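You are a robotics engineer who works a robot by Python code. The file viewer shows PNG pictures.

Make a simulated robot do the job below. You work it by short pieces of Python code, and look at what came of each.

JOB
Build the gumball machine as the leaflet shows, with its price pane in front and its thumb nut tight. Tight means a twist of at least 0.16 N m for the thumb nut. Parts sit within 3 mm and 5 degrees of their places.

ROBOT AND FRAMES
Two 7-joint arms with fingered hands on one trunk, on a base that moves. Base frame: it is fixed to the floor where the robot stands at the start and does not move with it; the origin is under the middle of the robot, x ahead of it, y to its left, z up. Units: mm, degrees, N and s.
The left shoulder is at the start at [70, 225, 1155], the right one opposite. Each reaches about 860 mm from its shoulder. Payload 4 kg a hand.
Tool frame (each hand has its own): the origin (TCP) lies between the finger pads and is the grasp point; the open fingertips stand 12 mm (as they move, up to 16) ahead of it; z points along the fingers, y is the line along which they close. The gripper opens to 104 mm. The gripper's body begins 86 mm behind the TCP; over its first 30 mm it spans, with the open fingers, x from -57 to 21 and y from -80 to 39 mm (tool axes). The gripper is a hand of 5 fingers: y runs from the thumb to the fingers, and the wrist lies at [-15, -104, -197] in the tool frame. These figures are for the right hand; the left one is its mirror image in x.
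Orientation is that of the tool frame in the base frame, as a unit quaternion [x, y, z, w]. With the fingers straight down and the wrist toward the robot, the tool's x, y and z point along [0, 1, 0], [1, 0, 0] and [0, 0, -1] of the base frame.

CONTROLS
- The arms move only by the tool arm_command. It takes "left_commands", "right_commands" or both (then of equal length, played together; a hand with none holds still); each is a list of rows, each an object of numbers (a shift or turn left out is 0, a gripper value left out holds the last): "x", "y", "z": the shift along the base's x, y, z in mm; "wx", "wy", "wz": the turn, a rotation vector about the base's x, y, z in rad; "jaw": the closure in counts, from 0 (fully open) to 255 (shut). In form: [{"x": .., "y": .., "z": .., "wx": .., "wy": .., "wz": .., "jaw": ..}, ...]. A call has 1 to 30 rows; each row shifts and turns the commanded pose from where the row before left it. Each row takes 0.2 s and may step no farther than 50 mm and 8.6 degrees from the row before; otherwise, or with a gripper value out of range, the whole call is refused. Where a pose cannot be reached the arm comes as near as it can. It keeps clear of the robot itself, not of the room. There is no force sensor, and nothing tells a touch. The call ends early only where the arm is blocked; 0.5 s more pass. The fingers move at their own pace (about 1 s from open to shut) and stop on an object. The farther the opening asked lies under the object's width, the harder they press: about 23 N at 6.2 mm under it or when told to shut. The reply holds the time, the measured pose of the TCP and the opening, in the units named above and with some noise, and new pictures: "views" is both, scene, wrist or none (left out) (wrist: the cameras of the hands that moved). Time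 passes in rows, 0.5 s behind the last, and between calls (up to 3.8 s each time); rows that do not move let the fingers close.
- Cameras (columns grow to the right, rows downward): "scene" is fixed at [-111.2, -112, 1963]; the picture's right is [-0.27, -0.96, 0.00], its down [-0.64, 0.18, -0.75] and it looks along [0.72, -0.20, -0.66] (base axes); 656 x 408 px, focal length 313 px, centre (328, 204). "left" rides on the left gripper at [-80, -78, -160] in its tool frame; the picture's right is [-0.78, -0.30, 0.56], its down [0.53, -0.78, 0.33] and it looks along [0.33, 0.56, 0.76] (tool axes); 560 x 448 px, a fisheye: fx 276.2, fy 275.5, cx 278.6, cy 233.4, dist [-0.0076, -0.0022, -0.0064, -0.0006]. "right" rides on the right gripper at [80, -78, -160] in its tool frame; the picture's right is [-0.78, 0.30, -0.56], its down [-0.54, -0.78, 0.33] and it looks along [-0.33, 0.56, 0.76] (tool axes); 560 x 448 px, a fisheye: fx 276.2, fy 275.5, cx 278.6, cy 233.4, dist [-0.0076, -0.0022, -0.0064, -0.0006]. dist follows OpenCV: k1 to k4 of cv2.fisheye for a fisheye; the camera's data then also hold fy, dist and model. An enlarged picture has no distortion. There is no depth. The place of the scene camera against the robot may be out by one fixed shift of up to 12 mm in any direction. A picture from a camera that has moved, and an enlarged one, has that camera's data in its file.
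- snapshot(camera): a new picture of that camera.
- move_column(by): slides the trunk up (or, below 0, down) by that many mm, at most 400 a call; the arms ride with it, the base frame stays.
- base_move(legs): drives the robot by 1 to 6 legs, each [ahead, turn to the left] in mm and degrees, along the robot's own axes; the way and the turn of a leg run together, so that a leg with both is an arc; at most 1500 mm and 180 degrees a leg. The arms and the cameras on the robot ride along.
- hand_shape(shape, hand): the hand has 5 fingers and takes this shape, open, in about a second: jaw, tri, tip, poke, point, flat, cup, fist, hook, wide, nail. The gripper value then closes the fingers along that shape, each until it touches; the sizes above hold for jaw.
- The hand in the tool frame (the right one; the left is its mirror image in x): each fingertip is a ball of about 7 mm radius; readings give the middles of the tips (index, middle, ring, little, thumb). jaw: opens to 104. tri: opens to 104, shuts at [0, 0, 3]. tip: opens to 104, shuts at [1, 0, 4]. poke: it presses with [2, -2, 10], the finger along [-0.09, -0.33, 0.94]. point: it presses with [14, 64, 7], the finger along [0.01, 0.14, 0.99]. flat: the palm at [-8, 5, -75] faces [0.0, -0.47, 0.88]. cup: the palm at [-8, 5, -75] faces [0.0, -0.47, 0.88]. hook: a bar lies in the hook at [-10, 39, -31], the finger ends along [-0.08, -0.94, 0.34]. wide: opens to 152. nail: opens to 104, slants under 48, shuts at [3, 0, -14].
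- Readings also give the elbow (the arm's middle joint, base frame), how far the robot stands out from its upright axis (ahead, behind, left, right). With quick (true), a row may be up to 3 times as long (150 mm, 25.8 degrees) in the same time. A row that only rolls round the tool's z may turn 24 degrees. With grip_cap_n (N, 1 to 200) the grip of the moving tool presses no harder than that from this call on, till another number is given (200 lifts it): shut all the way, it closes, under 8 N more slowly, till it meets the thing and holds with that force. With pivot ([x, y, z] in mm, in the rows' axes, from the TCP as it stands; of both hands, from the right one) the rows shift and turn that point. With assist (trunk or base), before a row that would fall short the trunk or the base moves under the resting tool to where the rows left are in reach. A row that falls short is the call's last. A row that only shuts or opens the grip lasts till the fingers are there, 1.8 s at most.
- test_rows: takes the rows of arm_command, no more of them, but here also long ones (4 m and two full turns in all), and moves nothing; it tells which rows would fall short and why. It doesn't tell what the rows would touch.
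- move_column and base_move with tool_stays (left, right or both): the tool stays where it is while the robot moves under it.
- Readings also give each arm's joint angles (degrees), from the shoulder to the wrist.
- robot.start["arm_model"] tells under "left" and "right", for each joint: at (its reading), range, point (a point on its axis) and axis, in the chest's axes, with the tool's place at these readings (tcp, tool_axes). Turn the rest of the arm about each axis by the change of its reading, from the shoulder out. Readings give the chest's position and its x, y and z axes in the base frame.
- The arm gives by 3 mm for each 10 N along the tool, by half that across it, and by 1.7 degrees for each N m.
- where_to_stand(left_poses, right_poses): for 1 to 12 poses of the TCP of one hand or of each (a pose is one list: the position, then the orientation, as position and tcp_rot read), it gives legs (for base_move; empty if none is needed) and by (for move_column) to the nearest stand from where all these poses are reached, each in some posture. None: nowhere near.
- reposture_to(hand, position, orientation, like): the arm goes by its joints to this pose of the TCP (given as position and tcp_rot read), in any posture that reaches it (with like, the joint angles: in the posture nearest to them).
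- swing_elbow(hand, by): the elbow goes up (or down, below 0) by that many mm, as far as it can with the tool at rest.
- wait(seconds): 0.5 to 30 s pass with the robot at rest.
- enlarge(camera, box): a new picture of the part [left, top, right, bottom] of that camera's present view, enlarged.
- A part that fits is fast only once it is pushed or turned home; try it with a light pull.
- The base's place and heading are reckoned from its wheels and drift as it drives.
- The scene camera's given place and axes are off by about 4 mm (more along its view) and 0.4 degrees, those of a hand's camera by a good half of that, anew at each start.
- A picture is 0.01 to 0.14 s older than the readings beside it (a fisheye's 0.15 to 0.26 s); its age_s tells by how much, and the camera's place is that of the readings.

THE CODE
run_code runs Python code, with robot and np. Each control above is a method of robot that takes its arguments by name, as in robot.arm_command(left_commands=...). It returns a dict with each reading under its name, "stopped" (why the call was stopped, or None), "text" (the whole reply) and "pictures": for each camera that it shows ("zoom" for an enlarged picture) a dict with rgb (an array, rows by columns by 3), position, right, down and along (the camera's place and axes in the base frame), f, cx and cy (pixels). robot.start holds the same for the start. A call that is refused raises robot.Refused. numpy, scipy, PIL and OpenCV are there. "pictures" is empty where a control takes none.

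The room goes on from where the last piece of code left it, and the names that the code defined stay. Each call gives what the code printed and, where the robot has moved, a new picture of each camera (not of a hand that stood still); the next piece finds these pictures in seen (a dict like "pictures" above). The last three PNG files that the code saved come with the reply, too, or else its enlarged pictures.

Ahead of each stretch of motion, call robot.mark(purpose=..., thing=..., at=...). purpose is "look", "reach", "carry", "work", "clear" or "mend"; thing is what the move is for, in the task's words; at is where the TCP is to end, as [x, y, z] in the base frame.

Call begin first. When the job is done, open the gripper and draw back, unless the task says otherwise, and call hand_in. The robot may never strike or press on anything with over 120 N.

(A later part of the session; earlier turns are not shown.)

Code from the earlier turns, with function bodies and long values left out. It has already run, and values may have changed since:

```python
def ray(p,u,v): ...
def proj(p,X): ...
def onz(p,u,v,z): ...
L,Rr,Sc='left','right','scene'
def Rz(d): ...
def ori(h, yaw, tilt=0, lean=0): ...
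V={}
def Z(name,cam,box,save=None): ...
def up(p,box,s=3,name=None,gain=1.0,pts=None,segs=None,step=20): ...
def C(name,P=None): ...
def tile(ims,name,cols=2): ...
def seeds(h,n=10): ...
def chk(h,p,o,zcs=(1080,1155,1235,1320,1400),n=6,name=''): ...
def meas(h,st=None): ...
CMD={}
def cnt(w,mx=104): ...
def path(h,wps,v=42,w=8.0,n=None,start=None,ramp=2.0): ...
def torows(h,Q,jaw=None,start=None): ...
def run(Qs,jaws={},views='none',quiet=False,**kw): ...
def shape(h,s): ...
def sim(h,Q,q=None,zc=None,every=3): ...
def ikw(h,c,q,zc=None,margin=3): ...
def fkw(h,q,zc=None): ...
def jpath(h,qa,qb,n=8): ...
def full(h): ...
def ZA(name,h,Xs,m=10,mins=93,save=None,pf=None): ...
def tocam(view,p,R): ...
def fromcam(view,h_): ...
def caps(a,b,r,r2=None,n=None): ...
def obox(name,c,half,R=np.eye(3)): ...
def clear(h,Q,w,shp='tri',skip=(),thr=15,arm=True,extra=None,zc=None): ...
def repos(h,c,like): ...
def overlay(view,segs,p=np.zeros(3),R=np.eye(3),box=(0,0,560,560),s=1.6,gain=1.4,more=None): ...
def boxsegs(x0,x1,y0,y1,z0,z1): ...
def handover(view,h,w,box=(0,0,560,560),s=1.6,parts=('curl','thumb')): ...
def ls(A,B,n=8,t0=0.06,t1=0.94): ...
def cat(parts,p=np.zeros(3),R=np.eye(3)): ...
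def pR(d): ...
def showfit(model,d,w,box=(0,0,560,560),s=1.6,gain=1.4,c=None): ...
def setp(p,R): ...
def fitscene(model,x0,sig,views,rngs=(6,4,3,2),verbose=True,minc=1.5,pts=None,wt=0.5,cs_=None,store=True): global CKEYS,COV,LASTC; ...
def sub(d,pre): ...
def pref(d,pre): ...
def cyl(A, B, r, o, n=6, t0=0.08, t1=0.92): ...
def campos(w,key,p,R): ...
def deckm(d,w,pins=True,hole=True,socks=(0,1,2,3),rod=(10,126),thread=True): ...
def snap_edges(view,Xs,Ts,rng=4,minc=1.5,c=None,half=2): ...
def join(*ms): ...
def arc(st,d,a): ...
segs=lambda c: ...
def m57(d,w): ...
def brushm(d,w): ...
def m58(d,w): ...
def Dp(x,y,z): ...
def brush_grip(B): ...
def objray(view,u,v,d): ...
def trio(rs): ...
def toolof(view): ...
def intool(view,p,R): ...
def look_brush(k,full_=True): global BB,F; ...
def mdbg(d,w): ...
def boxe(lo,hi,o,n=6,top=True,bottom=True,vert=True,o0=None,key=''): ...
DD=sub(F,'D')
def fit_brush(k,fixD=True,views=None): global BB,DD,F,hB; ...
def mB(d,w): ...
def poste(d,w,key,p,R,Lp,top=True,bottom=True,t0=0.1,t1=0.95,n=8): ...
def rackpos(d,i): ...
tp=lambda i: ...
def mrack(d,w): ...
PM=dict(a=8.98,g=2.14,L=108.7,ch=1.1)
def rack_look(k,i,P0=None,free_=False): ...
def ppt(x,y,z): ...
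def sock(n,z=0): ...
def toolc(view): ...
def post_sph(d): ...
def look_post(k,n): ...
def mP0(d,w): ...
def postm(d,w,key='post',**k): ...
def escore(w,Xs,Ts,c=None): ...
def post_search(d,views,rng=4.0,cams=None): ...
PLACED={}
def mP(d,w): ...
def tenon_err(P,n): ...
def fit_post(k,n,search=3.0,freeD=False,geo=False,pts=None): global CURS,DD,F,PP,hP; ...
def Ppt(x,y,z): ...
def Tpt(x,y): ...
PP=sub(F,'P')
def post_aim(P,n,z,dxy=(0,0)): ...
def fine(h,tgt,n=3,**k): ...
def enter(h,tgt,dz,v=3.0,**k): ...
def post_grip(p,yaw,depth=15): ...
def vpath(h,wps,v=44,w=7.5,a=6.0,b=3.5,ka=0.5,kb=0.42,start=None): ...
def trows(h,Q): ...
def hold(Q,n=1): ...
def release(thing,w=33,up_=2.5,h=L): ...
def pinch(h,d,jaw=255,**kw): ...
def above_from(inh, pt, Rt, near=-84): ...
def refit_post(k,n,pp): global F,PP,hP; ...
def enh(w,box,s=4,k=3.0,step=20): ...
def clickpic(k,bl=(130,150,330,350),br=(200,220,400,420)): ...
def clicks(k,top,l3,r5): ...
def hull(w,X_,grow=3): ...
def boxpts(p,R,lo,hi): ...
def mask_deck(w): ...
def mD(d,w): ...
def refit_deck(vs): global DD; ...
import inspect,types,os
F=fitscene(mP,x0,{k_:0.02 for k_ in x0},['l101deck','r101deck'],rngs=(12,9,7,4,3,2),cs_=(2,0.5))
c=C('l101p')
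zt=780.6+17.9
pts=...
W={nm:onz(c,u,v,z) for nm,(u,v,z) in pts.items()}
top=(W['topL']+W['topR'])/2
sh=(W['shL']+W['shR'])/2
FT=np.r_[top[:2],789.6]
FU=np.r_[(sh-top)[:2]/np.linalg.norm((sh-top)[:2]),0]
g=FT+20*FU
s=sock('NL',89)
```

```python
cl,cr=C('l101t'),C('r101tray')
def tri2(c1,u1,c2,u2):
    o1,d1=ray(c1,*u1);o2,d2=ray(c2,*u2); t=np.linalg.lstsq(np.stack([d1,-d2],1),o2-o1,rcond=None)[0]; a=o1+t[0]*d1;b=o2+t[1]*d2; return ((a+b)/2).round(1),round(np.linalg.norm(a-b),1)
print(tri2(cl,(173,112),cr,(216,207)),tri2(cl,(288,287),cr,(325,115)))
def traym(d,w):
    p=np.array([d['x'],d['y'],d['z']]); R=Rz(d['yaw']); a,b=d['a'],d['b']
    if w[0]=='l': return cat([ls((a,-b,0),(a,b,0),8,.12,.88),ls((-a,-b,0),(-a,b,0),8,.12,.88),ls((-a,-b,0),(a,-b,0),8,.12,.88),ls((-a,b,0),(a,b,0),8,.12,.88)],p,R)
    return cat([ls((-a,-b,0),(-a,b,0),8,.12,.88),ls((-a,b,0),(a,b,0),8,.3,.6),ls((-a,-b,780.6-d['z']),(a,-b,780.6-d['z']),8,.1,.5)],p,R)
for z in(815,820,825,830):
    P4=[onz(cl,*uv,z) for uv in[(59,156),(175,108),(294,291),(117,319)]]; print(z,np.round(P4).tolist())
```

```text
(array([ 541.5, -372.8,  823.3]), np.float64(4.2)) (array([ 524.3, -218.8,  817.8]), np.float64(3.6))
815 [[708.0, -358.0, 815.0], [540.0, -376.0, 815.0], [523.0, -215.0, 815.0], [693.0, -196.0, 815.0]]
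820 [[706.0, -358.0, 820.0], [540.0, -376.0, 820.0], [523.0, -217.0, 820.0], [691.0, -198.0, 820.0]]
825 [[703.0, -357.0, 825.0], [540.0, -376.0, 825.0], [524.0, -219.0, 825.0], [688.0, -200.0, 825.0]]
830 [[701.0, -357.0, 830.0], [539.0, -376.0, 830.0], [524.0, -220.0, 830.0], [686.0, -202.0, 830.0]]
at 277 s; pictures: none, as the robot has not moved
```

```python
obox('tray',(615,-287.2,800.3),(83.5,80,19.7),Rz(5.8))
WN=Rz(5.8)[:,0]; W0=np.array([615,-287.2,0])+83.5*WN
def thumb_at(s,dw,z):
    # thumb ball dw from the tray's far wall, abreast of station s of the lying post
    p=FT+s*FU; n=np.array([FU[1],-FU[0],0]); t=((p-W0)@WN-dw)/(n@WN); p=p-t*n; p[2]=z; return p
def tcp_th(pb,yaw,g=35,tilt=0,lean=0): return np.r_[pb-ori(L,yaw,tilt,lean)@[0,-g,3],yaw,tilt,lean]
for s in(110,100,90,80,70): print(s,((FT+s*FU-W0)@WN).round(1),thumb_at(s,16,790).round(1))
YW=-26
A1=tcp_th(thumb_at(103,17,835),YW); A2=tcp_th(thumb_at(100,16.5,800),YW); A3=tcp_th(thumb_at(92,16,790.3),YW); A4=tcp_th(thumb_at(78,16,790),YW)
print(A1,A4)
Q1=vpath(L,[[680,-372,1052,-66,0,0],[742,-318,975,-40,0,0],A1])
sim(L,Q1); clear(L,Q1,70,thr=25)
q1=sim(L,Q1,every=99)
Q2=path(L,[A2,A3,A4],v=12,start=A1); clear(L,Q2,56,thr=25); q2=sim(L,Q2,q1,every=99)
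sN=sock('NL',31+12+14)
Q3=vpath(L,[A4+[0,10,45,0,0,0],[725,-305,905,-18,25,0],[665,-335,965,-3,65,0],[622,-400,982,5,88,0],np.r_[sN,5,90,0]],start=A4)
sim(L,Q3,q2,every=2); clear(L,Q3,18,thr=25,extra=caps((-78,0,3),(31,0,3),12)+caps((31,0,3),(38,0,3),6))
```

```text
110 38.1 [ 714.2 -279.4  790. ]
100 34.9 [ 715.3 -289.9  790. ]
90 31.7 [ 716.4 -300.4  790. ]
80 28.4 [ 717.4 -310.9  790. ]
70 25.2 [ 718.5 -321.4  790. ]
[ 747.45 -302.32  838.    -26.      0.      0.  ] [ 749.09 -328.36  793.    -26.      0.      0.  ]
0 [ 619. -421. 1046.  -82.    1.   -1.] [ 95.  41. -92. 143.  72. -57.  40.] 0.1 0.0 [ 735.  -27. 1256.]
3 [ 660. -389. 1052.  -72.    0.   -0.] [ 96.  50. -92. 143.  71. -58.  41.] 0.0 0.0 [ 709.   18. 1257.]
6 [ 722. -338. 1023.  -51.    0.    0.] [ 92.  60. -96. 142.  59. -61.  52.] 0.0 0.0 [ 674.   63. 1238.]
9 [ 746. -308.  919.  -32.    0.    0.] [  76.   60. -103.  138.   30.  -64.   74.] 0.0 0.0 [ 668.   64. 1185.]
12 [ 747. -303.  857.  -27.    0.    0.] [  67.   57. -106.  132.   18.  -64.   82.] 0.0 0.0 [ 669.   53. 1152.]
15 [ 747. -302.  838.  -26.    0.    0.] [  64.   56. -106.  130.   14.  -63.   84.] 0.0 0.0 [ 669.   49. 1141.]
clear: thumb/tray 12@15, fing/pFL 15@5, fing/leaflet 22@15
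0 [ 619. -421. 1046.  -82.    1.   -1.] [ 95.  41. -92. 143.  72. -57.  40.] 0.1 0.0 [ 735.  -27. 1256.]
15 [ 747. -302.  838.  -26.    0.    0.] [  64.   56. -106.  130.   14.  -63.   84.] 0.0 0.0 [ 669.   49. 1141.]
clear: fing/table 2@6, thumb/table 2@6, thumb/tray 3@5, fing/leaflet 6@4, curl/leaflet 24@4
0 [ 747. -302.  835.  -26.    0.    0.] [  64.   55. -106.  129.   14.  -63.   84.] 0.0 0.0 [ 669.   48. 1140.]
6 [ 749. -328.  793.  -26.    0.    0.] [  59.   48. -107.  121.   10.  -63.   88.] 0.0 0.0 [ 681.   17. 1110.]
0 [ 749. -327.  800.  -26.    0.    0.] [  60.   49. -107.  123.   10.  -63.   87.] 0.1 0.0 [ 681.   20. 1114.]
2 [ 749. -320.  832.  -26.    0.    0.] [  64.   52. -106.  127.   14.  -65.   85.] 0.0 0.0 [ 680.   32. 1132.]
4 [ 740. -309.  879.  -23.   10.    0.] [  66.   62. -103.  134.   21.  -57.   87.] 0.0 0.0 [ 652.   73. 1161.]
6 [ 727. -305.  902.  -18.   24.    0.] [  64.   71. -100.  137.   20.  -44.   95.] 0.0 0.0 [ 612.  107. 1175.]
8 [ 709. -308.  928.  -14.   37.    0.] [ 57.  78. -97. 140.  11. -33. 110.] 0.0 0.0 [ 578.  128. 1184.]
10 [ 688. -319.  949.   -8.   51.    0.] [ 44.  81. -91. 142. -16. -27. 140.] 0.2 0.0 [ 556.  138. 1183.]
12 [ 666. -334.  965.   -3.   65.    0.] [ 28.  79. -85. 143. -50. -32. 172.] 0.0 0.0 [ 546.  138. 1163.]
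14 [ 644. -360.  977.    2.   78.    0.] [-26.  59. -35. 141. -63. -22. 172.] 0.0 0.0 [ 436.  120. 1067.]
16 [ 626. -392.  982.    5.   87.    0.] [-37.  36. -27. 138. -75.  -8. 172.] 0.0 0.0 [ 331.   51. 1007.]
18 [ 617. -414.  980.    5.   89.    0.] [-41.  24. -25. 135. -81.   1. 171.] 0.0 0.0 [284.  -0. 991.]
20 [ 613. -424.  977.    5.   90.    0.] [-41.  20. -24. 134. -82.   4. 169.] 0.0 0.0 [270. -21. 987.]
clear: held/base -8@0, held/table 4@0, held/bodyL 8@0, fing/table 9@0, thumb/table 9@0, held/tray 11@2, held/deck 13@20, held/leaflet 14@0, held/bodyB 16@0, thumb/tray 17@0, fing/leaflet 23@0
at 277 s; pictures: none, as the robot has not moved
```

```python
def tr(h,Q):
    t=robot.test_rows(**{h+'_commands':torows(h,np.array(Q,float))})['text']; print(t[:900])
base=[Q1[3],Q1[6],Q1[9],A1,A4,Q3[2]]
tr(L,base+list(Q3[4::2]))
fin=np.r_[sN,5,90,0]
for zc in(1234,1300):
    sols=[]
    for sd in seeds(L,60):
        q,e,ea,el=ikw(L,fin,sd,zc=zc,margin=2)
        if e<0.5 and ea<0.3: sols.append(q)
    sols=np.array(sols); sols=sols[np.argsort(sols[:,2])]
    print(zc); 
    for q in sols[::max(1,len(sols)//14)]: print(q.round(0),fkw(L,q,zc)[2][3].round(0))
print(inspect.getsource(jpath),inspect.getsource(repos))
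```

```text
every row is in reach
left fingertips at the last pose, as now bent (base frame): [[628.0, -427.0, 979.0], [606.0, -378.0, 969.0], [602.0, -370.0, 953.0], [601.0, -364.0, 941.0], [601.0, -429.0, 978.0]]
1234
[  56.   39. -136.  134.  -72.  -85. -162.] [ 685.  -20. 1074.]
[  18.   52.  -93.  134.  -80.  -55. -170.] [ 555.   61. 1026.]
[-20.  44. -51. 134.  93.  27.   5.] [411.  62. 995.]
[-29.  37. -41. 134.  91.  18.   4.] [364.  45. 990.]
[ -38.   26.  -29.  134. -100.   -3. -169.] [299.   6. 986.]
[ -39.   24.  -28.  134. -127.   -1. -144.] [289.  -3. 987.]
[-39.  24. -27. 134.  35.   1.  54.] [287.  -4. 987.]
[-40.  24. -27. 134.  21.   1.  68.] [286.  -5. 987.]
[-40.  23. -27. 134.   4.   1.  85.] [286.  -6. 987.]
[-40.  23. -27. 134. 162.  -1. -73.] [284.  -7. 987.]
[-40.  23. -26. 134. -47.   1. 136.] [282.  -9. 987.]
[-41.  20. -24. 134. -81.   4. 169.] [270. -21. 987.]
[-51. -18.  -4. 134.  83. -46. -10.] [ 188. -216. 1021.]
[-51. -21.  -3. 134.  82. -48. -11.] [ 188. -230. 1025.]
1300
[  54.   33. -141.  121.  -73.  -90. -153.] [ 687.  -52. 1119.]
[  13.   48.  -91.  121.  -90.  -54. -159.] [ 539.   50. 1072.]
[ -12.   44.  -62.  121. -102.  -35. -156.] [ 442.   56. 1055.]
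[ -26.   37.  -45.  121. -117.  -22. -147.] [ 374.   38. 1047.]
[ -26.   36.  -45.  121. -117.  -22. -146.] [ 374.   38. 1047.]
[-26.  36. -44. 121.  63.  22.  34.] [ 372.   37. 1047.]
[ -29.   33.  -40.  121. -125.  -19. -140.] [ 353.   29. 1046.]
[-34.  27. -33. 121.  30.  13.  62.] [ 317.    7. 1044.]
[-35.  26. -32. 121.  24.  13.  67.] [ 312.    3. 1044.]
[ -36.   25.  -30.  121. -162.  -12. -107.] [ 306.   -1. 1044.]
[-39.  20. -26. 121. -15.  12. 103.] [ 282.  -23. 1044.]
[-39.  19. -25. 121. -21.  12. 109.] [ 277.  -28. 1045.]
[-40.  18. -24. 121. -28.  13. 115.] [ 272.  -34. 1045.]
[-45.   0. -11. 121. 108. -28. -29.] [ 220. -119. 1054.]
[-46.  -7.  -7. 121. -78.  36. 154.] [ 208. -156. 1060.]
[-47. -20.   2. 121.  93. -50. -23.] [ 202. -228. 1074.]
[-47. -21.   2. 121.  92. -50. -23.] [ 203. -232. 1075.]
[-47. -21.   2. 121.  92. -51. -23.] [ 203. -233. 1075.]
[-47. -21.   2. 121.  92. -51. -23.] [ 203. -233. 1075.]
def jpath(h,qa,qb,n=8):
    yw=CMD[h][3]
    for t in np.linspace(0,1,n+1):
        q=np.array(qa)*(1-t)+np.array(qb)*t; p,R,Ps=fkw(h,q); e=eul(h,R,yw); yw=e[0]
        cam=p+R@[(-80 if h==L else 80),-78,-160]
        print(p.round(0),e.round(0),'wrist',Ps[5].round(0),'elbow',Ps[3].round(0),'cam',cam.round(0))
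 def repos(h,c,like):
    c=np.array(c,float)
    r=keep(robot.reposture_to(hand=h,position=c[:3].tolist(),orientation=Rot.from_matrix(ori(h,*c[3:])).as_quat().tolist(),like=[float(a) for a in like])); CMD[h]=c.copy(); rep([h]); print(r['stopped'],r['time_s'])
at 277 s; pictures: scene
```

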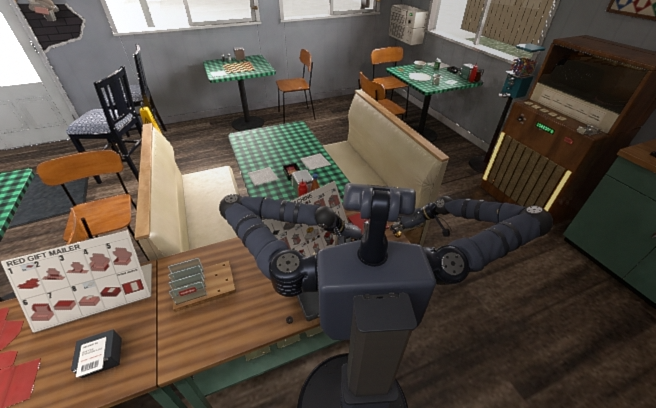

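```python
clear(L,CMD[L],104,thr=30)
robot.mark(purpose='mend',thing='fallen post',at=A4[:3].tolist())
shape(L,'tri')
Q1=vpath(L,[[680,-368,1056,-66,0,0],[742,-314,975,-40,0,0],A1+[-3,0,4,0,0,0]],a=10)
clear(L,Q1,70,thr=25)
r=run({L:hold(Q1)},{L:cnt(56,102)},grip_cap_n=12)
print(r['left_fingertips'])
pf=full(L); V['l102']=pf
ZA('l102p',L,[FT,FT+120*FU,FT+[-40,40,30],CMD[L][:3]+[35,-15,0],CMD[L][:3]+[-35,15,0]],m=10,pf=pf,save='a.png')
```

```text
clear: all > 30
left tri 97.4 [[-8.0, 58.2, 3.3], [8.8, 55.1, 5.4], [25.4, -7.2, -54.3], [36.7, -7.7, -60.7], [-0.2, -57.0, 1.6]]
clear: thumb/tray 14@14, fing/pFL 20@4
left at [ 745.8 -303.2  842.1  -25.9   -0.1    0.3] err [ 1.3 -0.9  0.1  0.1 -0.1  0.3] w 57.1 q [  62.   56. -104.  130.   14.  -64.   84.] elb [ 666.   50. 1141.] zc 1237.0
[[-9.6, 34.5, 4.2], [8.8, 36.1, 3.8], [25.4, -7.2, -54.3], [36.0, -9.0, -62.2], [0.3, -37.1, 3.5]]
at 281 s; pictures: scene, left, a.png
```

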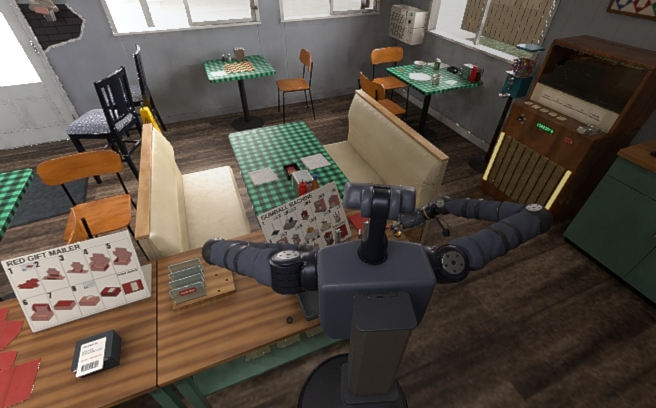

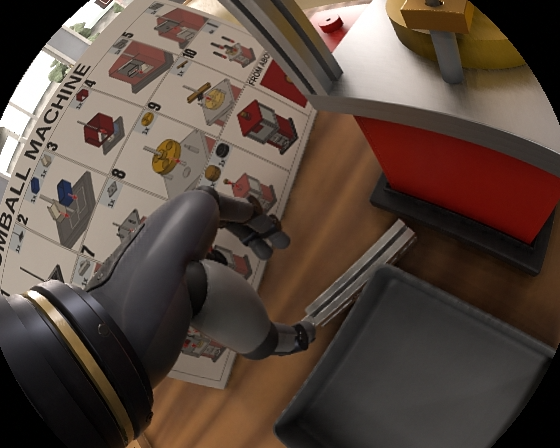

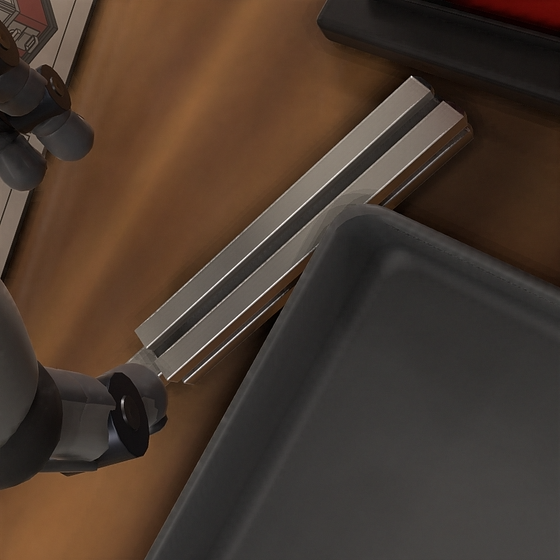

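```python
c=C('l102p'); zt=798.5
W2={nm:onz(c,u,v,z) for nm,(u,v,z) in dict(topL=(412,77,zt),topR=(462,114,zt),shL=(135,331,zt),shR=(165,378,zt),lowR=(187,383,780.6),lowT=(473,137,780.6),rim1=(148,556,820),rim2=(305,262,820),rim3=(395,210,820),rim4=(558,286,820)).items()}
for k,v in W2.items(): print(k,v.round(1))
t2=(W2['topL']+W2['topR'])/2; s2=(W2['shL']+W2['shR'])/2; print(t2,s2,np.linalg.norm(s2-t2),np.degrees(np.arctan2(*(s2-t2)[1::-1])))
print('wall dist',[((W2[k]-W0)@WN).round(1) for k in('rim1','rim2')])
print(meas(L), toolc('l102p'))
print(tri2(C('l101p'),(243,389),c,(135,331)),tri2(C('l101p'),(288,396),c,(165,378)),tri2(C('l101p'),(218,69),c,(412,77)))
handover('l102p',L,57,parts=('thumb','fing')).save('a.png')
```

```text
topL [ 719.5 -392.3  798.5]
topR [ 703.2 -389.1  798.5]
shL [ 742.8 -287.7  798.5]
shR [ 726.7 -284.   798.5]
lowR [ 727.8 -282.7  780.6]
lowT [ 702.9 -389.   780.6]
rim1 [ 695.1 -256.   820. ]
rim2 [ 705.8 -335.   820. ]
rim3 [ 696.  -357.1  820. ]
rim4 [ 661.6 -361.   820. ]
[ 711.38 -390.71  798.5 ] [ 734.74 -285.83  798.5 ] 107.44307498713938 77.44044476398527
wall dist [np.float64(-0.6), np.float64(2.0)]
[ 745.8  -303.2   842.1   -25.89   -0.07    0.32] [ 745.94 -302.36  841.64  -25.88   -0.01    0.25]
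(array([ 739.5, -289.7,  807.4]), np.float64(2.2)) (array([ 724.8, -285.2,  803.9]), np.float64(1.0)) (array([ 722.5, -394. ,  793.4]), np.float64(1.9))
at 281 s; pictures: a.png
```

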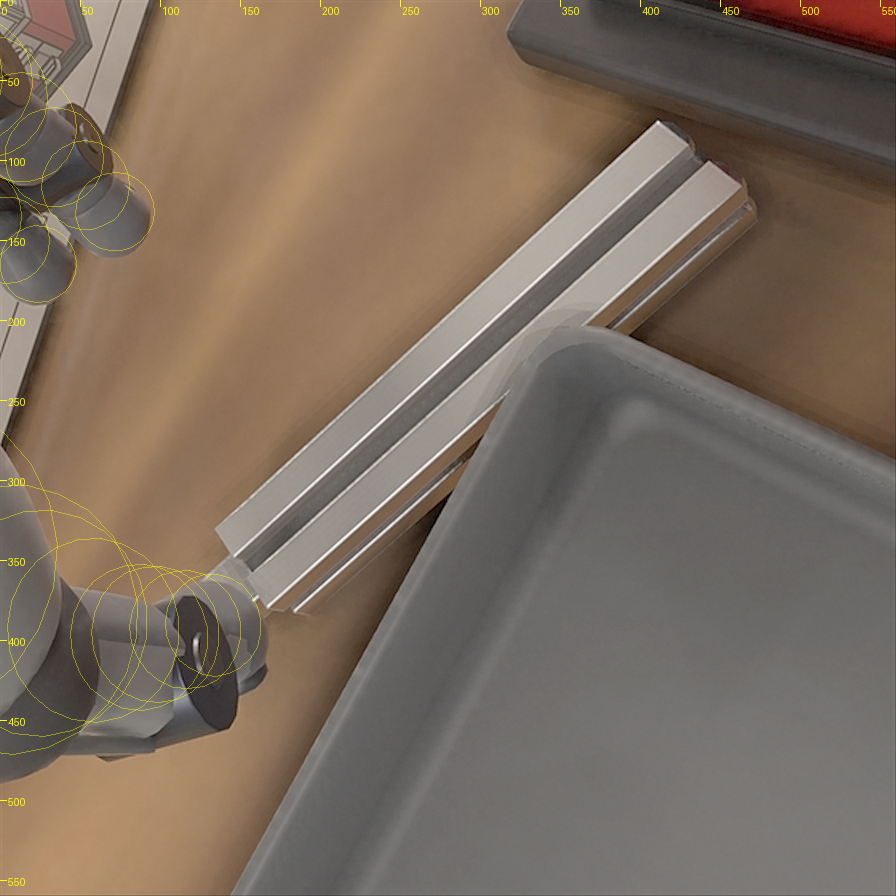

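```python
off=np.array([-1.1,0.7,0,0,0,0])
wp=[tcp_th(thumb_at(*a),YW,g=37.1)+off for a in[(112,20.5,820),(113,20,798),(103,18.5,790.6),(82,17.8,790.2)]]
print(np.round(wp,1))
Q=vpath(L,wp,v=14,a=6,b=4); clear(L,Q,60,thr=12,skip=('leaflet',))
run({L:hold(Q)})
pf=full(L); V['l103']=pf
ZA('l103p',L,[FT,FT+120*FU,FT+[-30,40,30],CMD[L][:3]+[35,-15,0],CMD[L][:3]+[-35,15,0]],m=10,pf=pf,save='a.png')
```

```text
[[ 750.9 -293.9  823.   -26.     0.     0. ]
 [ 750.3 -292.7  801.   -26.     0.     0. ]
 [ 749.8 -302.9  793.6  -26.     0.     0. ]
 [ 751.3 -324.8  793.2  -26.     0.     0. ]]
clear: fing/table 2@7, thumb/table 2@7, thumb/tray 4@6
left at [ 751.7 -325.3  793.8  -26.     0.     0.3] err [ 0.4 -0.5  0.6  0.   0.   0.3] w 57.3 q [  58.   49. -105.  121.    9.  -62.   87.] elb [ 678.   23. 1107.] zc 1234.1
at 283 s; pictures: scene, left, a.png
```

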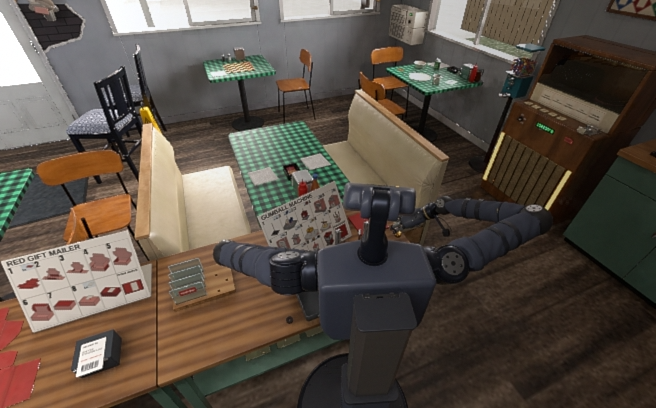

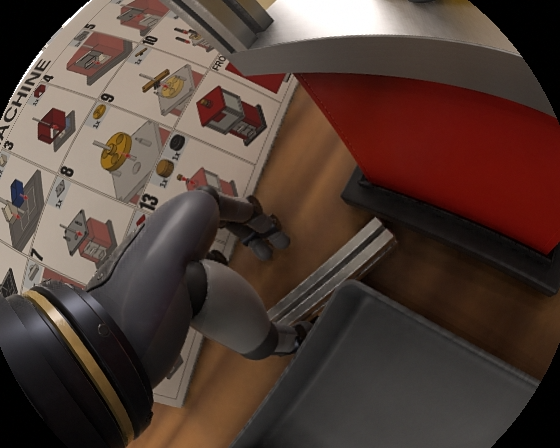

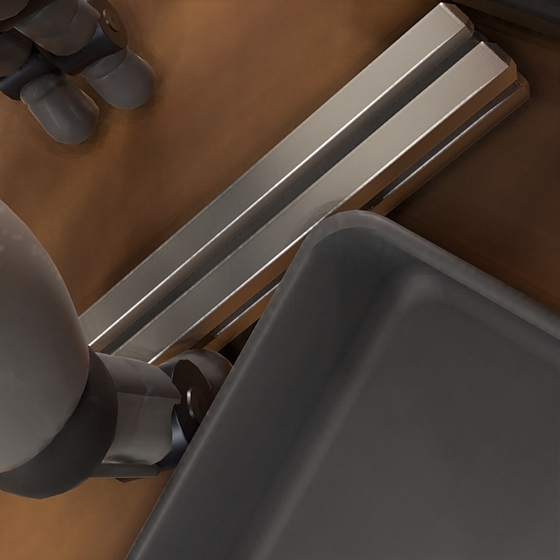

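```python
c=C('l103p')
W3={nm:onz(c,u,v,z) for nm,(u,v,z) in dict(topL=(441,3,zt),topR=(507,64,zt),eL=(80,318,zt),eR=(150,362,zt),rim1=(127,558,820),rim2=(300,252,820)).items()}
for k,v in W3.items(): print(k,v.round(1))
print(np.degrees(np.arctan2(*(W3['eL']-W3['topL'])[1::-1])),[((W3[k]-W0)@WN).round(1) for k in('rim1','rim2')])
pinch(L,np.array([-2,1.5,-0.6]),255,grip_cap_n=12)
pf=full(L); V['l104']=pf
ZA('l104p',L,[FT,FT+[20,-10,0],FT+120*FU,FT+[-20,40,30],CMD[L][:3]+[20,-10,0],CMD[L][:3]+[-25,10,0]],m=10,pf=pf,save='a.png')
```

```text
topL [ 721.  -397.4  798.5]
topR [ 704.3 -393.   798.5]
eL [ 746.2 -304.5  798.5]
eR [ 727.1 -309.3  798.5]
rim1 [ 699.3 -292.4  820. ]
rim2 [ 705.5 -347.5  820. ]
74.7903061058771 [np.float64(-0.1), np.float64(0.4)]
left at [ 750.2 -322.8  793.4  -26.     0.     0.3] err [0.9 0.5 0.8 0.  0.  0.3] w 12.0 q [  58.   49. -105.  122.    9.  -62.   87.] elb [ 674.   21. 1107.] zc 1234.1
tips [[-8.4, 10.8, 4.2], [7.7, 10.5, 3.5], [24.8, -7.3, -60.3], [36.7, -7.7, -66.1], [-0.1, -16.1, 2.9]]
at 286 s; pictures: scene, left, a.png
```

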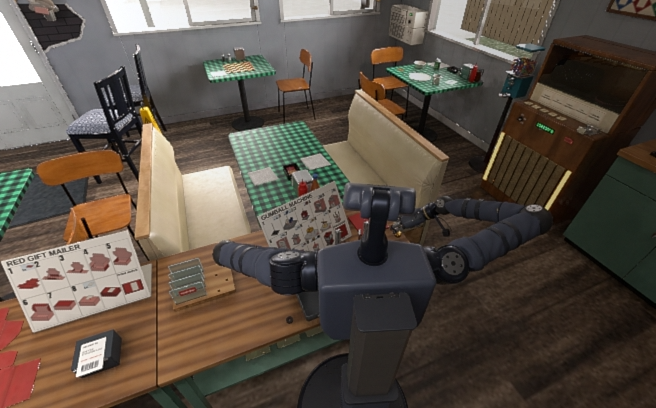

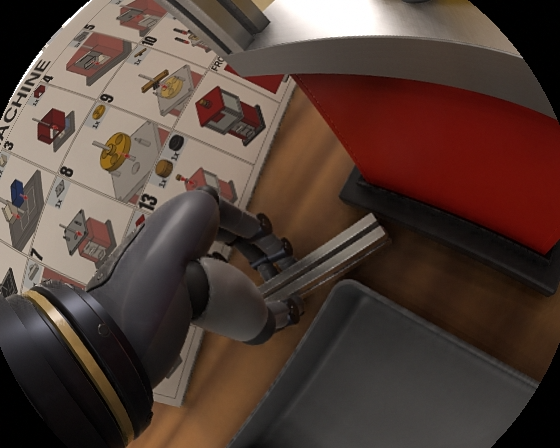

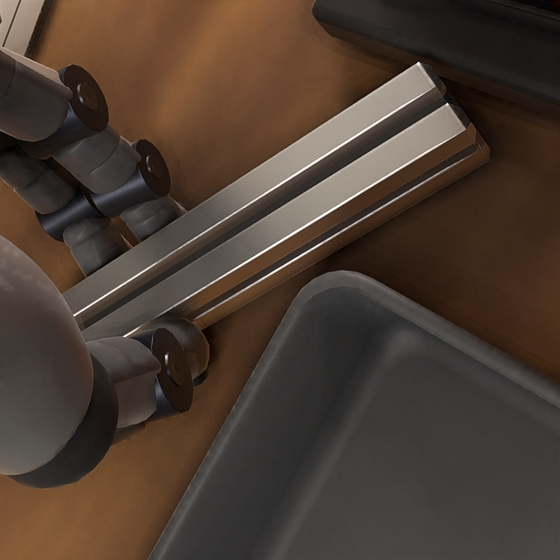

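```python
c=C('l104p')
W4={nm:onz(c,u,v,z) for nm,(u,v,z) in dict(topL=(418,62,zt),topR=(465,129,zt),eL=(63,293,zt),eR=(140,328,zt)).items()}
for k,v in W4.items(): print(k,v.round(1))
u4=(W4['eL']-W4['topL'])/np.linalg.norm(W4['eL']-W4['topL']); t4=(W4['topL']+W4['topR'])/2-[0,0,8.96]-1.1*u4
print(np.degrees(np.arctan2(u4[1],u4[0])),t4,(toolc('l104p')[:3]-t4)@u4)
# post frame: z from tenon to top
zP=-u4; xP=np.array([u4[1],-u4[0],0]); RP=np.stack([xP,np.cross(zP,xP),zP],1)
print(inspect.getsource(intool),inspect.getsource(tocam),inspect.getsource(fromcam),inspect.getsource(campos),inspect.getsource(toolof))
print(intool('l104p',t4,RP))
hP=tocam('l104p',t4,RP)
box104=None
robot.mark(purpose='mend',thing='fallen post',at=sock('NL',36).tolist())
Q=vpath(L,[CMD[L]+[0,3,12,0,0,0],CMD[L]+[-1,14,42,0,0,0]],v=14,a=5,b=6)
r=run({L:hold(Q)}); print(r['left_fingertips'])
pf=full(L); V['l105']=pf; p,R=fromcam('l105',hP)
ZA('l105p',L,[p,p+R@[0,0,-95]],m=16,pf=pf)
overlay('l105p',boxsegs(-8.96,8.96,-8.96,8.96,-108.8,0),*fromcam('l105p',hP)).save('a.png')
```

```text
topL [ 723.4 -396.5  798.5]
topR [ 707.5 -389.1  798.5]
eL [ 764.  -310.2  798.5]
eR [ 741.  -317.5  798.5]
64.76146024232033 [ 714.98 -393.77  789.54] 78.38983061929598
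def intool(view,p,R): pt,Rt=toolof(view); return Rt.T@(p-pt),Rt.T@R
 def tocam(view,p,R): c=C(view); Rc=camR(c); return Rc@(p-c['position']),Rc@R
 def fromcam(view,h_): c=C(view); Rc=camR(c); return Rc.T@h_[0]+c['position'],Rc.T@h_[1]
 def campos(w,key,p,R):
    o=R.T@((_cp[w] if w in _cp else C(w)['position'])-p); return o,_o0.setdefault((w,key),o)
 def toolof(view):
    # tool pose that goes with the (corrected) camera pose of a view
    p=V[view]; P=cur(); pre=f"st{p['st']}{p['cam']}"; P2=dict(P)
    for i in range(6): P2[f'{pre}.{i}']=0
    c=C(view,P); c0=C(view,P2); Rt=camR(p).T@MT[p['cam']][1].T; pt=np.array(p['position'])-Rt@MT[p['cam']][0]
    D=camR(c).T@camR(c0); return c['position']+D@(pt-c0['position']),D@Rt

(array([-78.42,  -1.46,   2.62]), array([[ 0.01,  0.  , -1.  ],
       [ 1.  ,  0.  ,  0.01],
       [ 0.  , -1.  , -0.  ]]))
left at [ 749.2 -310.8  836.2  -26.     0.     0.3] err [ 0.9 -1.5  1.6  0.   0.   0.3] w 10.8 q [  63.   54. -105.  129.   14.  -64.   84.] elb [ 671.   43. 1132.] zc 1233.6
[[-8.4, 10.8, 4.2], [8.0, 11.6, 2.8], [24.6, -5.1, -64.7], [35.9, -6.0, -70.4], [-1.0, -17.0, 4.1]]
at 287 s; pictures: scene, left, a.png
```

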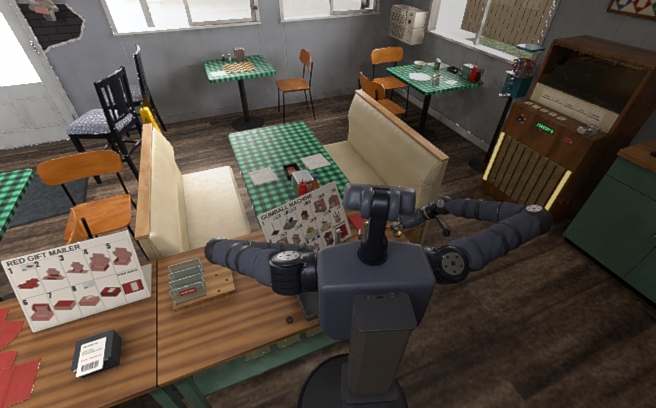

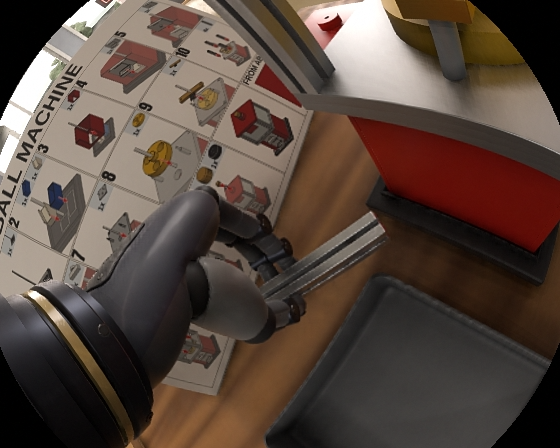

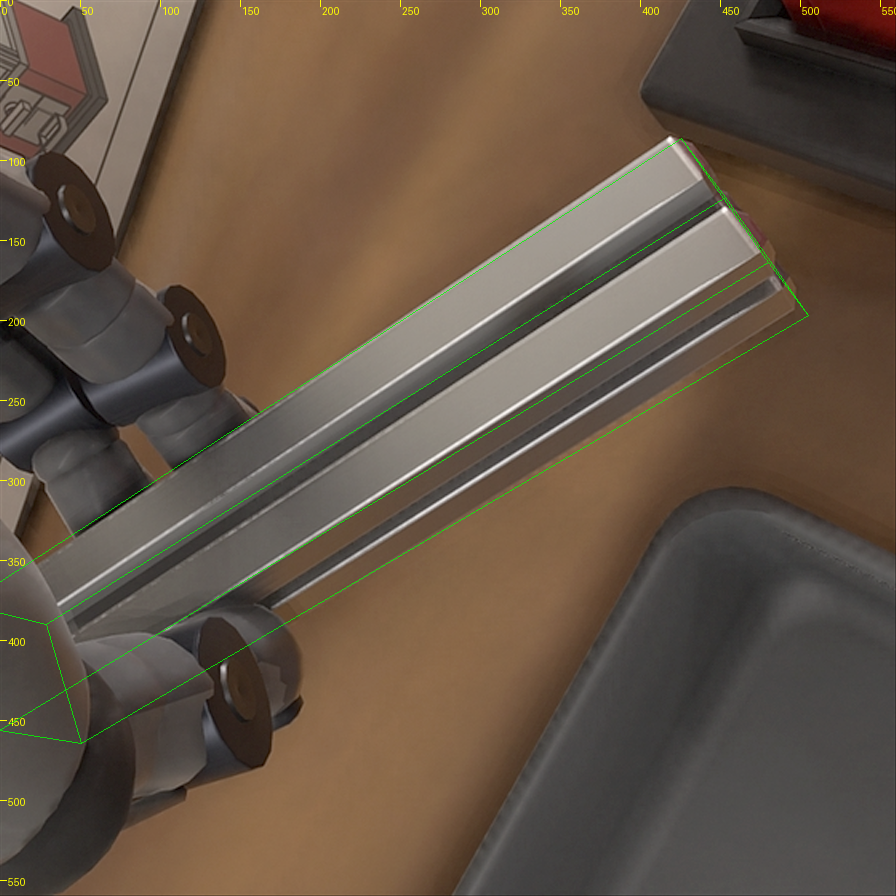

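```python
inh=intool('l104p',t4,RP)
best=None
for k in range(4):
    c_=above_from(inh,sock('NL',PM['L']+PM['tl']+16),Rz(DD['yaw']+90*k),near=5)
    if abs(c_[3]-5)<30: best=c_; KP=k
print(best,KP)
Q3=vpath(L,[[738,-302,885,-21,14,0],[712,-304,925,-13,36,0],[662,-338,968,-2,66,0],[622,-398,986,4,87,0],best],v=40,w=7.0,a=10,b=4)
clear(L,Q3,18,thr=30,extra=caps((-72,0,3),(31,0,3),12)+caps((31,0,3),(38,0,3),6),skip=('leaflet',))
if trows(L,Q3):
    r=run({L:hold(Q3)}); print(r['left_fingertips'])
    pf=full(L); V['l106']=pf; p,R=fromcam('l106',hP)
    ZA('l106p',L,[p,p+R@[0,0,-95]],m=16,pf=pf)
    ZA('r106post',Rr,[p,sock('NL')],m=12)
    tile([overlay(w,boxsegs(-8.96,8.96,-8.96,8.96,-108.8,0),*fromcam('l106p',hP),s=1.4) for w in('l106p','r106post')],'a.png')
```

```text
[ 615.73 -420.77  978.5     5.18   89.91    0.79] 0
clear: held/deck 14@18, held/tray 15@0, fing/brush 28@18, held/bodyL 29@18, held/bodyFL 29@18
19 every row is in reach
left at [ 617.5 -421.6  979.2    5.4   89.9    0.8] err [ 1.8 -0.8  0.7  0.2  0.   0. ] w 10.9 q [-43.  17. -22. 134. -79.   7. 165.] elb [260. -32. 988.] zc 1234.0
[[-8.4, 10.8, 4.2], [9.5, 10.8, 3.7], [24.0, -3.5, -65.1], [37.3, -5.3, -70.5], [0.0, -15.9, 3.1]]
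at 292 s; pictures: scene, left, a.png
```

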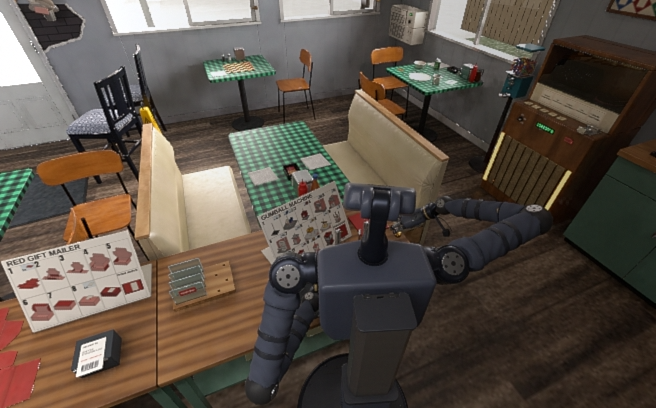

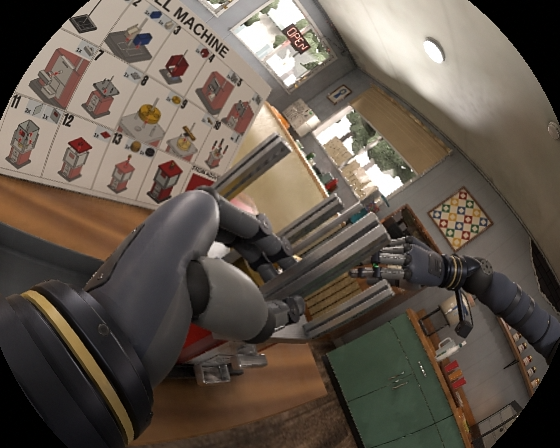

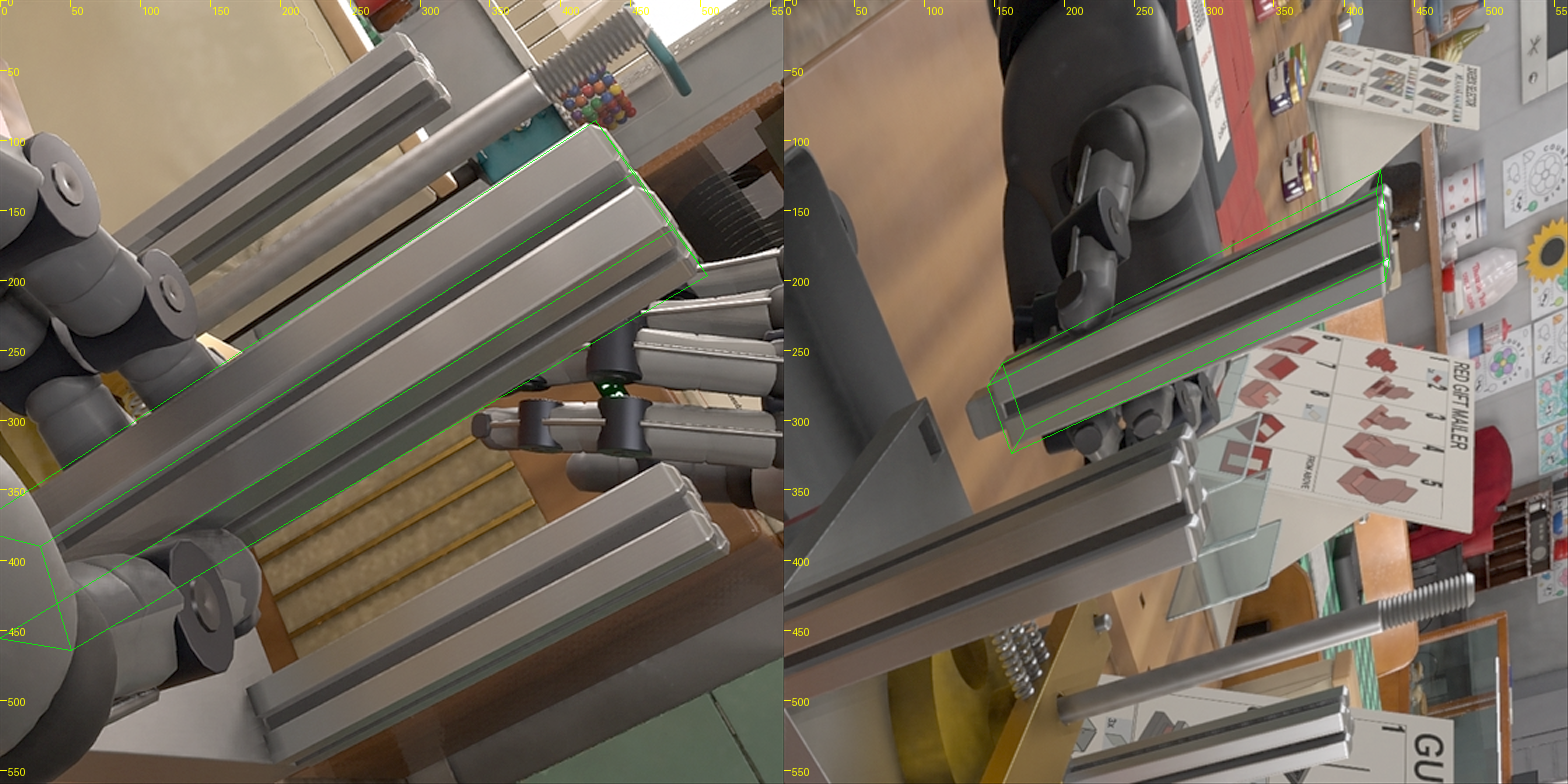

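```python
print(PLACED, type(PLACED)); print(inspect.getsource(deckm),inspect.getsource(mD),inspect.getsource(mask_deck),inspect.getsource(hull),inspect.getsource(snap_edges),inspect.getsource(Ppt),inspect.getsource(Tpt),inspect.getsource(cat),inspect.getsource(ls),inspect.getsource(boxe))
Z('l106m',L,(190,120,420,350)); Z('r106deck',Rr,(150,50,320,220)); Z('r106all',Rr,(220,50,390,220))
ZA('r106sock',Rr,[sock('NL',45),sock('NL')],m=8)
tile([up(V['l106m'],(0,0,560,560),1.4,gain=1.3,step=40),enh('r106sock',(160,160,400,400),s=3.27,k=2)],'a.png')
```

```text
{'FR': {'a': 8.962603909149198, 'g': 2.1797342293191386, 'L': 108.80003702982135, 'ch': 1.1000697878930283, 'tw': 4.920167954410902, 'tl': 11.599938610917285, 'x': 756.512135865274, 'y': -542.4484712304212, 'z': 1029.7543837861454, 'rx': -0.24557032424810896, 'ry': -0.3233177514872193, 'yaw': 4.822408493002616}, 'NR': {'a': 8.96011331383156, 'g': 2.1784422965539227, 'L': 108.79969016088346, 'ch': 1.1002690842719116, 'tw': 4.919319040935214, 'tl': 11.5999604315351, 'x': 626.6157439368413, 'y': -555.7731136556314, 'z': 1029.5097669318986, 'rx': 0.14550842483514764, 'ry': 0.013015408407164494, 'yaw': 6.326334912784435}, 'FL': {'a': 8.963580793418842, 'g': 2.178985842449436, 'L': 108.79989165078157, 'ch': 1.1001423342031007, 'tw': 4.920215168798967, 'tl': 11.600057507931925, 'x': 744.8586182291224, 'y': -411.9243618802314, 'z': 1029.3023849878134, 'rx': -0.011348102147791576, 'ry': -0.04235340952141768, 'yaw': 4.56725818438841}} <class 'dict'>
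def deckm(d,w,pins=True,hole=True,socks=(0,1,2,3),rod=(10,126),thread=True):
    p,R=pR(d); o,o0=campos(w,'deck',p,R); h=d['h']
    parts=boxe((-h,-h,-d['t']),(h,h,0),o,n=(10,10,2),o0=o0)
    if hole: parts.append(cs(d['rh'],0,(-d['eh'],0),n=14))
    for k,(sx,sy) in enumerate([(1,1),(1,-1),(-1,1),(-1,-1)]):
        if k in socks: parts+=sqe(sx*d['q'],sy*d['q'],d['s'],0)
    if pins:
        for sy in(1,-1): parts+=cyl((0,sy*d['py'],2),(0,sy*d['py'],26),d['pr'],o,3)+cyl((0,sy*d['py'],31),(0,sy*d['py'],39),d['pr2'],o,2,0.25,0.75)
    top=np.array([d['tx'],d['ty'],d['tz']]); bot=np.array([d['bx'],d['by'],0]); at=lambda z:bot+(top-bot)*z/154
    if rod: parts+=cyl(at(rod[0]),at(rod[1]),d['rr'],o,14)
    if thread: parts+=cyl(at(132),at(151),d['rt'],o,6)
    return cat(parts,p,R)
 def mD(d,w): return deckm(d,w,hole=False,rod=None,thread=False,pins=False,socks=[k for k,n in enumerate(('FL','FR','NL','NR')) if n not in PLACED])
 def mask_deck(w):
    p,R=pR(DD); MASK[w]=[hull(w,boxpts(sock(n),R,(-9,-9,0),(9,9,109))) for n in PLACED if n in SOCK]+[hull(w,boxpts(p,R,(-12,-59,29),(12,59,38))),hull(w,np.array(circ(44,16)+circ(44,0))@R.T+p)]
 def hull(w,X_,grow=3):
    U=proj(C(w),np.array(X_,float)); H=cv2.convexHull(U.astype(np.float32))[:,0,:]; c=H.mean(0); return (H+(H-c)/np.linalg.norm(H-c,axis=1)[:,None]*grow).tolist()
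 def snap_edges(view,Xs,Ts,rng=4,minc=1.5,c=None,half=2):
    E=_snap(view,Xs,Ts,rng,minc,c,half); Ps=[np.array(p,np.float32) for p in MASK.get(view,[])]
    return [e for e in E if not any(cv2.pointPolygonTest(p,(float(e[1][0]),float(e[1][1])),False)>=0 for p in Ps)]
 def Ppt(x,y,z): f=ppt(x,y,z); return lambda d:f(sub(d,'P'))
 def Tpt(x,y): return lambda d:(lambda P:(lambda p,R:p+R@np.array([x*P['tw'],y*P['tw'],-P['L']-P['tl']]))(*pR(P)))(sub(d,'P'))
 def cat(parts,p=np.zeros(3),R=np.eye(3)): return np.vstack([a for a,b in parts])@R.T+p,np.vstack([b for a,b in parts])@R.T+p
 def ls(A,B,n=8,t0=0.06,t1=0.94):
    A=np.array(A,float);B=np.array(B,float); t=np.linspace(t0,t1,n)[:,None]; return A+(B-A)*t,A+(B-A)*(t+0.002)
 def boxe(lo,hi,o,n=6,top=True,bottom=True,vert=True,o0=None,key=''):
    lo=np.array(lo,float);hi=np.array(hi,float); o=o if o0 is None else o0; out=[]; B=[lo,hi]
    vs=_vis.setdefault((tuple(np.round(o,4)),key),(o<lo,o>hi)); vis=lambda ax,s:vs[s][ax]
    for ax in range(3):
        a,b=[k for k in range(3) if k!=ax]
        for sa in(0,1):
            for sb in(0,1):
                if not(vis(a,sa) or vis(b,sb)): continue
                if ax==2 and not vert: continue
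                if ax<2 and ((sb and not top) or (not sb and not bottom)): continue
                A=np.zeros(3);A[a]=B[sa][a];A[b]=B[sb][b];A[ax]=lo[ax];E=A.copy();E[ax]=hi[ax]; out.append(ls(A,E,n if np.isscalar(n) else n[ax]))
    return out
at 292 s; pictures: a.png
```

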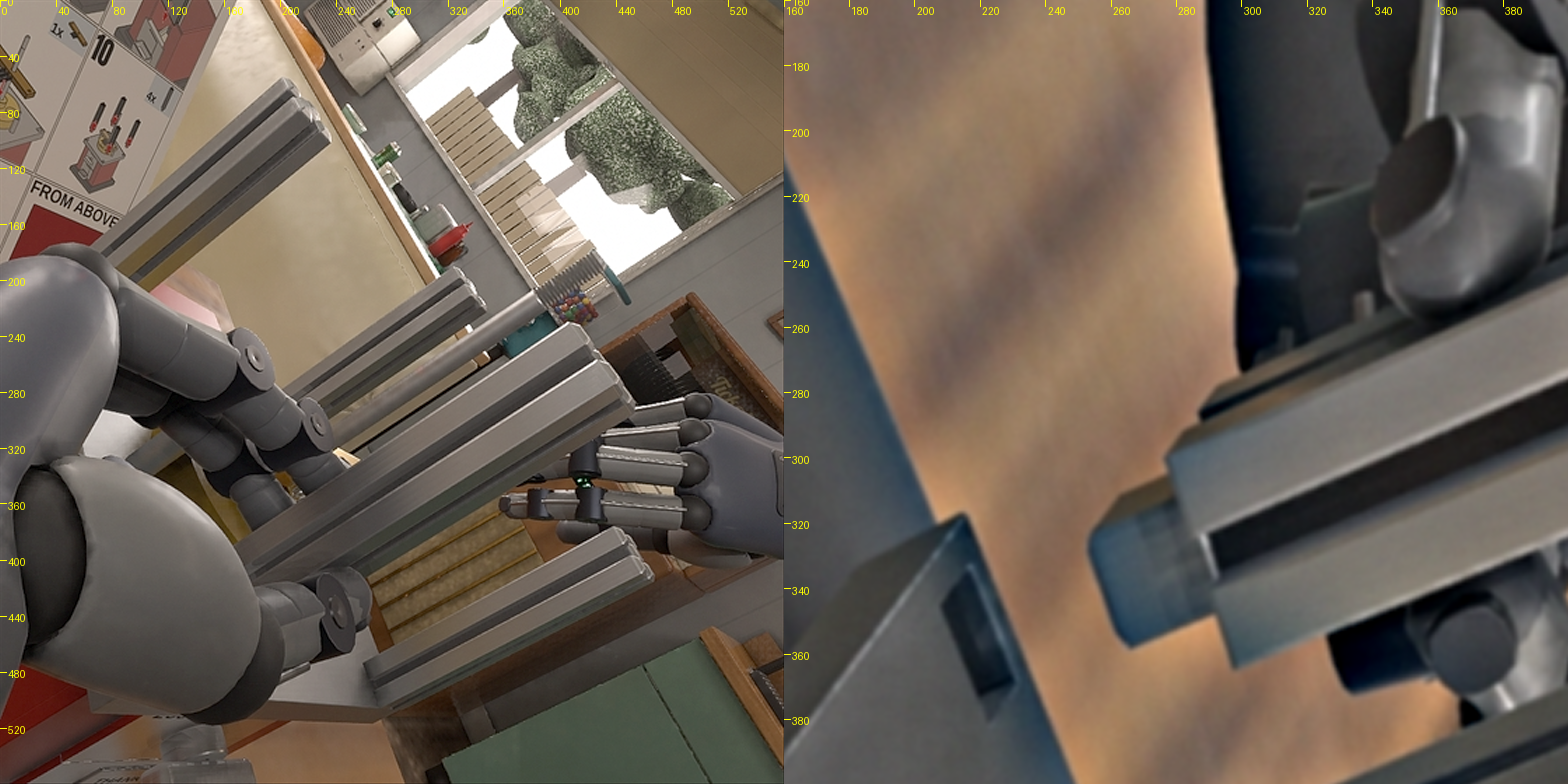

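```python
def seated(n,w,t0=0.06,t1=0.9,top=True,bottom=False,P=None):
    P=P or PLACED[n]; p,R=pR(P); return poste(P,w,'seat'+n,p,R,P['L'],top=top,bottom=bottom,t0=t0,t1=t1)
def rode(w,z0,z1,thread=True,D=None):
    d=D or DD; p,R=pR(d); o,o0=campos(w,'deck',p,R); top=np.array([d['tx'],d['ty'],d['tz']]); bot=np.array([d['bx'],d['by'],0]); at=lambda z:bot+(top-bot)*z/154
    return cat(cyl(at(z0),at(z1),d['rr'],o,10)+(cyl(at(132),at(151),d['rt'],o,4) if thread else []),p,R)
def mH(d,w):
    P=sub(d,'P'); p,R=pR(P)
    if w.endswith('deck'): return mP(d,w)
    if w.endswith('m'): 
        pD,RD_=pR(DD); h=DD['h']
        return join(seated('FL',w,t1=0.65),seated('FR',w,t1=0.6),seated('NR',w,t1=0.92,bottom=True),rode(w,70,126),cat([ls((-h,-h,0),(-h,0,0),6),ls((-h,-h,-DD['t']),(-h,0,-DD['t']),6)],pD,RD_))
    if w[0]=='l': return poste(P,w,'post',p,R,P['L'],top=True,bottom=False,t0=0.04,t1=0.6)
    if w.endswith('post'): return join(poste(P,w,'post',p,R,P['L'],top=True,t0=0.04,t1=0.95),seated('NR',w,t1=0.7),rode(w,45,126))
    return mP(d,w)
CURS='NL'
def hviews(k):
    pf=full(L); V['tmp']=pf; p,R=fromcam('tmp',hP)
    ZA(f'l{k}p',L,[p,p+R@[0,0,-95]],m=16,pf=pf); Z(f'l{k}m',L,(190,110,430,350))
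    ZA(f'r{k}post',Rr,[p,sock('NL')],m=12); Z(f'r{k}deck',Rr,(150,50,320,220)); ZA(f'r{k}sock',Rr,[sock('NL',45),sock('NL')],m=8)
def hfit(k,pp=None,rngs=(6,4,3,2),sgP=dict(x=2,y=2,z=2,rx=2,ry=2,yaw=6)):
    global F,PP,hP
    x0={**pref(DD,'D'),**pref(dict(PM,**setp(*fromcam(f'l{k}p',hP))),'P')}
    fitscene(mH,x0,{k_:0.02 for k_ in x0},[f'l{k}m',f'r{k}deck'],rngs=(9,7,4,3,2),cs_=(1.2,0.3))
    x0={**pref(DD,'D'),**pref(dict(PM,**setp(*fromcam(f'l{k}p',hP))),'P')}; sg={**{k_:0.02 for k_ in x0},**pref(sgP,'P')}
    vs=[f'l{k}p',f'l{k}m',f'r{k}post',f'r{k}sock',f'r{k}deck']
    F=x0
    if pp: F=fitscene(mH,x0,sg,[],rngs=(0,),pts=pp,store=False,verbose=False,cs_=(1.2,0.3))
    F=fitscene(mH,F,sg,vs,rngs=rngs,minc=1.0,pts=pp,cs_=(1.2,0.3)); PP=sub(F,'P'); hP=tocam(vs[0],*pR(PP)); e=tenon_err(PP,'NL')
    tile([showfit(mH,F,vs[0],s=1.4),showfit(mH,F,vs[1],s=1.4),showfit(mH,F,vs[2],s=1.4),showfit(mH,F,vs[3],box=(160,160,400,400),s=3.27)],'a.png',cols=2)
    return e
Pn=dict(PM,**setp(*fromcam('l106p',hP))); print(Pn)
c=C('r106sock')
for nm,fn in dict(a=Ppt(-1,-1,1),b=Ppt(-1,1,1),c=Ppt(1,-1,1),d=Tpt(-1,-1),e=Tpt(1,-1)).items(): print(nm,proj(c,fn(pref(Pn,'P'))).round(0))
c=C('l106p')
for s_ in[(1,1),(-1,1),(-1,-1)]: print(s_,proj(c,Ppt(*s_,0)(pref(Pn,'P'))).round(0))
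```

```text
{'a': 8.96, 'g': 2.18, 'L': 108.8, 'ch': 1.1, 'tw': 4.92, 'tl': 11.6, 'x': np.float64(615.5129243147833), 'y': np.float64(-424.2418584475222), 'z': np.float64(1057.184198594986), 'rx': np.float64(-0.05900237812244533), 'ry': np.float64(-0.004813760702168673), 'yaw': np.float64(5.238755765478549)}
a [274. 307.]
b [289. 285.]
c [298. 371.]
d [252. 333.]
e [265. 367.]
(1, 1) [426.  86.]
(-1, 1) [480. 164.]
(-1, -1) [505. 197.]
at 292 s; pictures: none, as the robot has not moved
```

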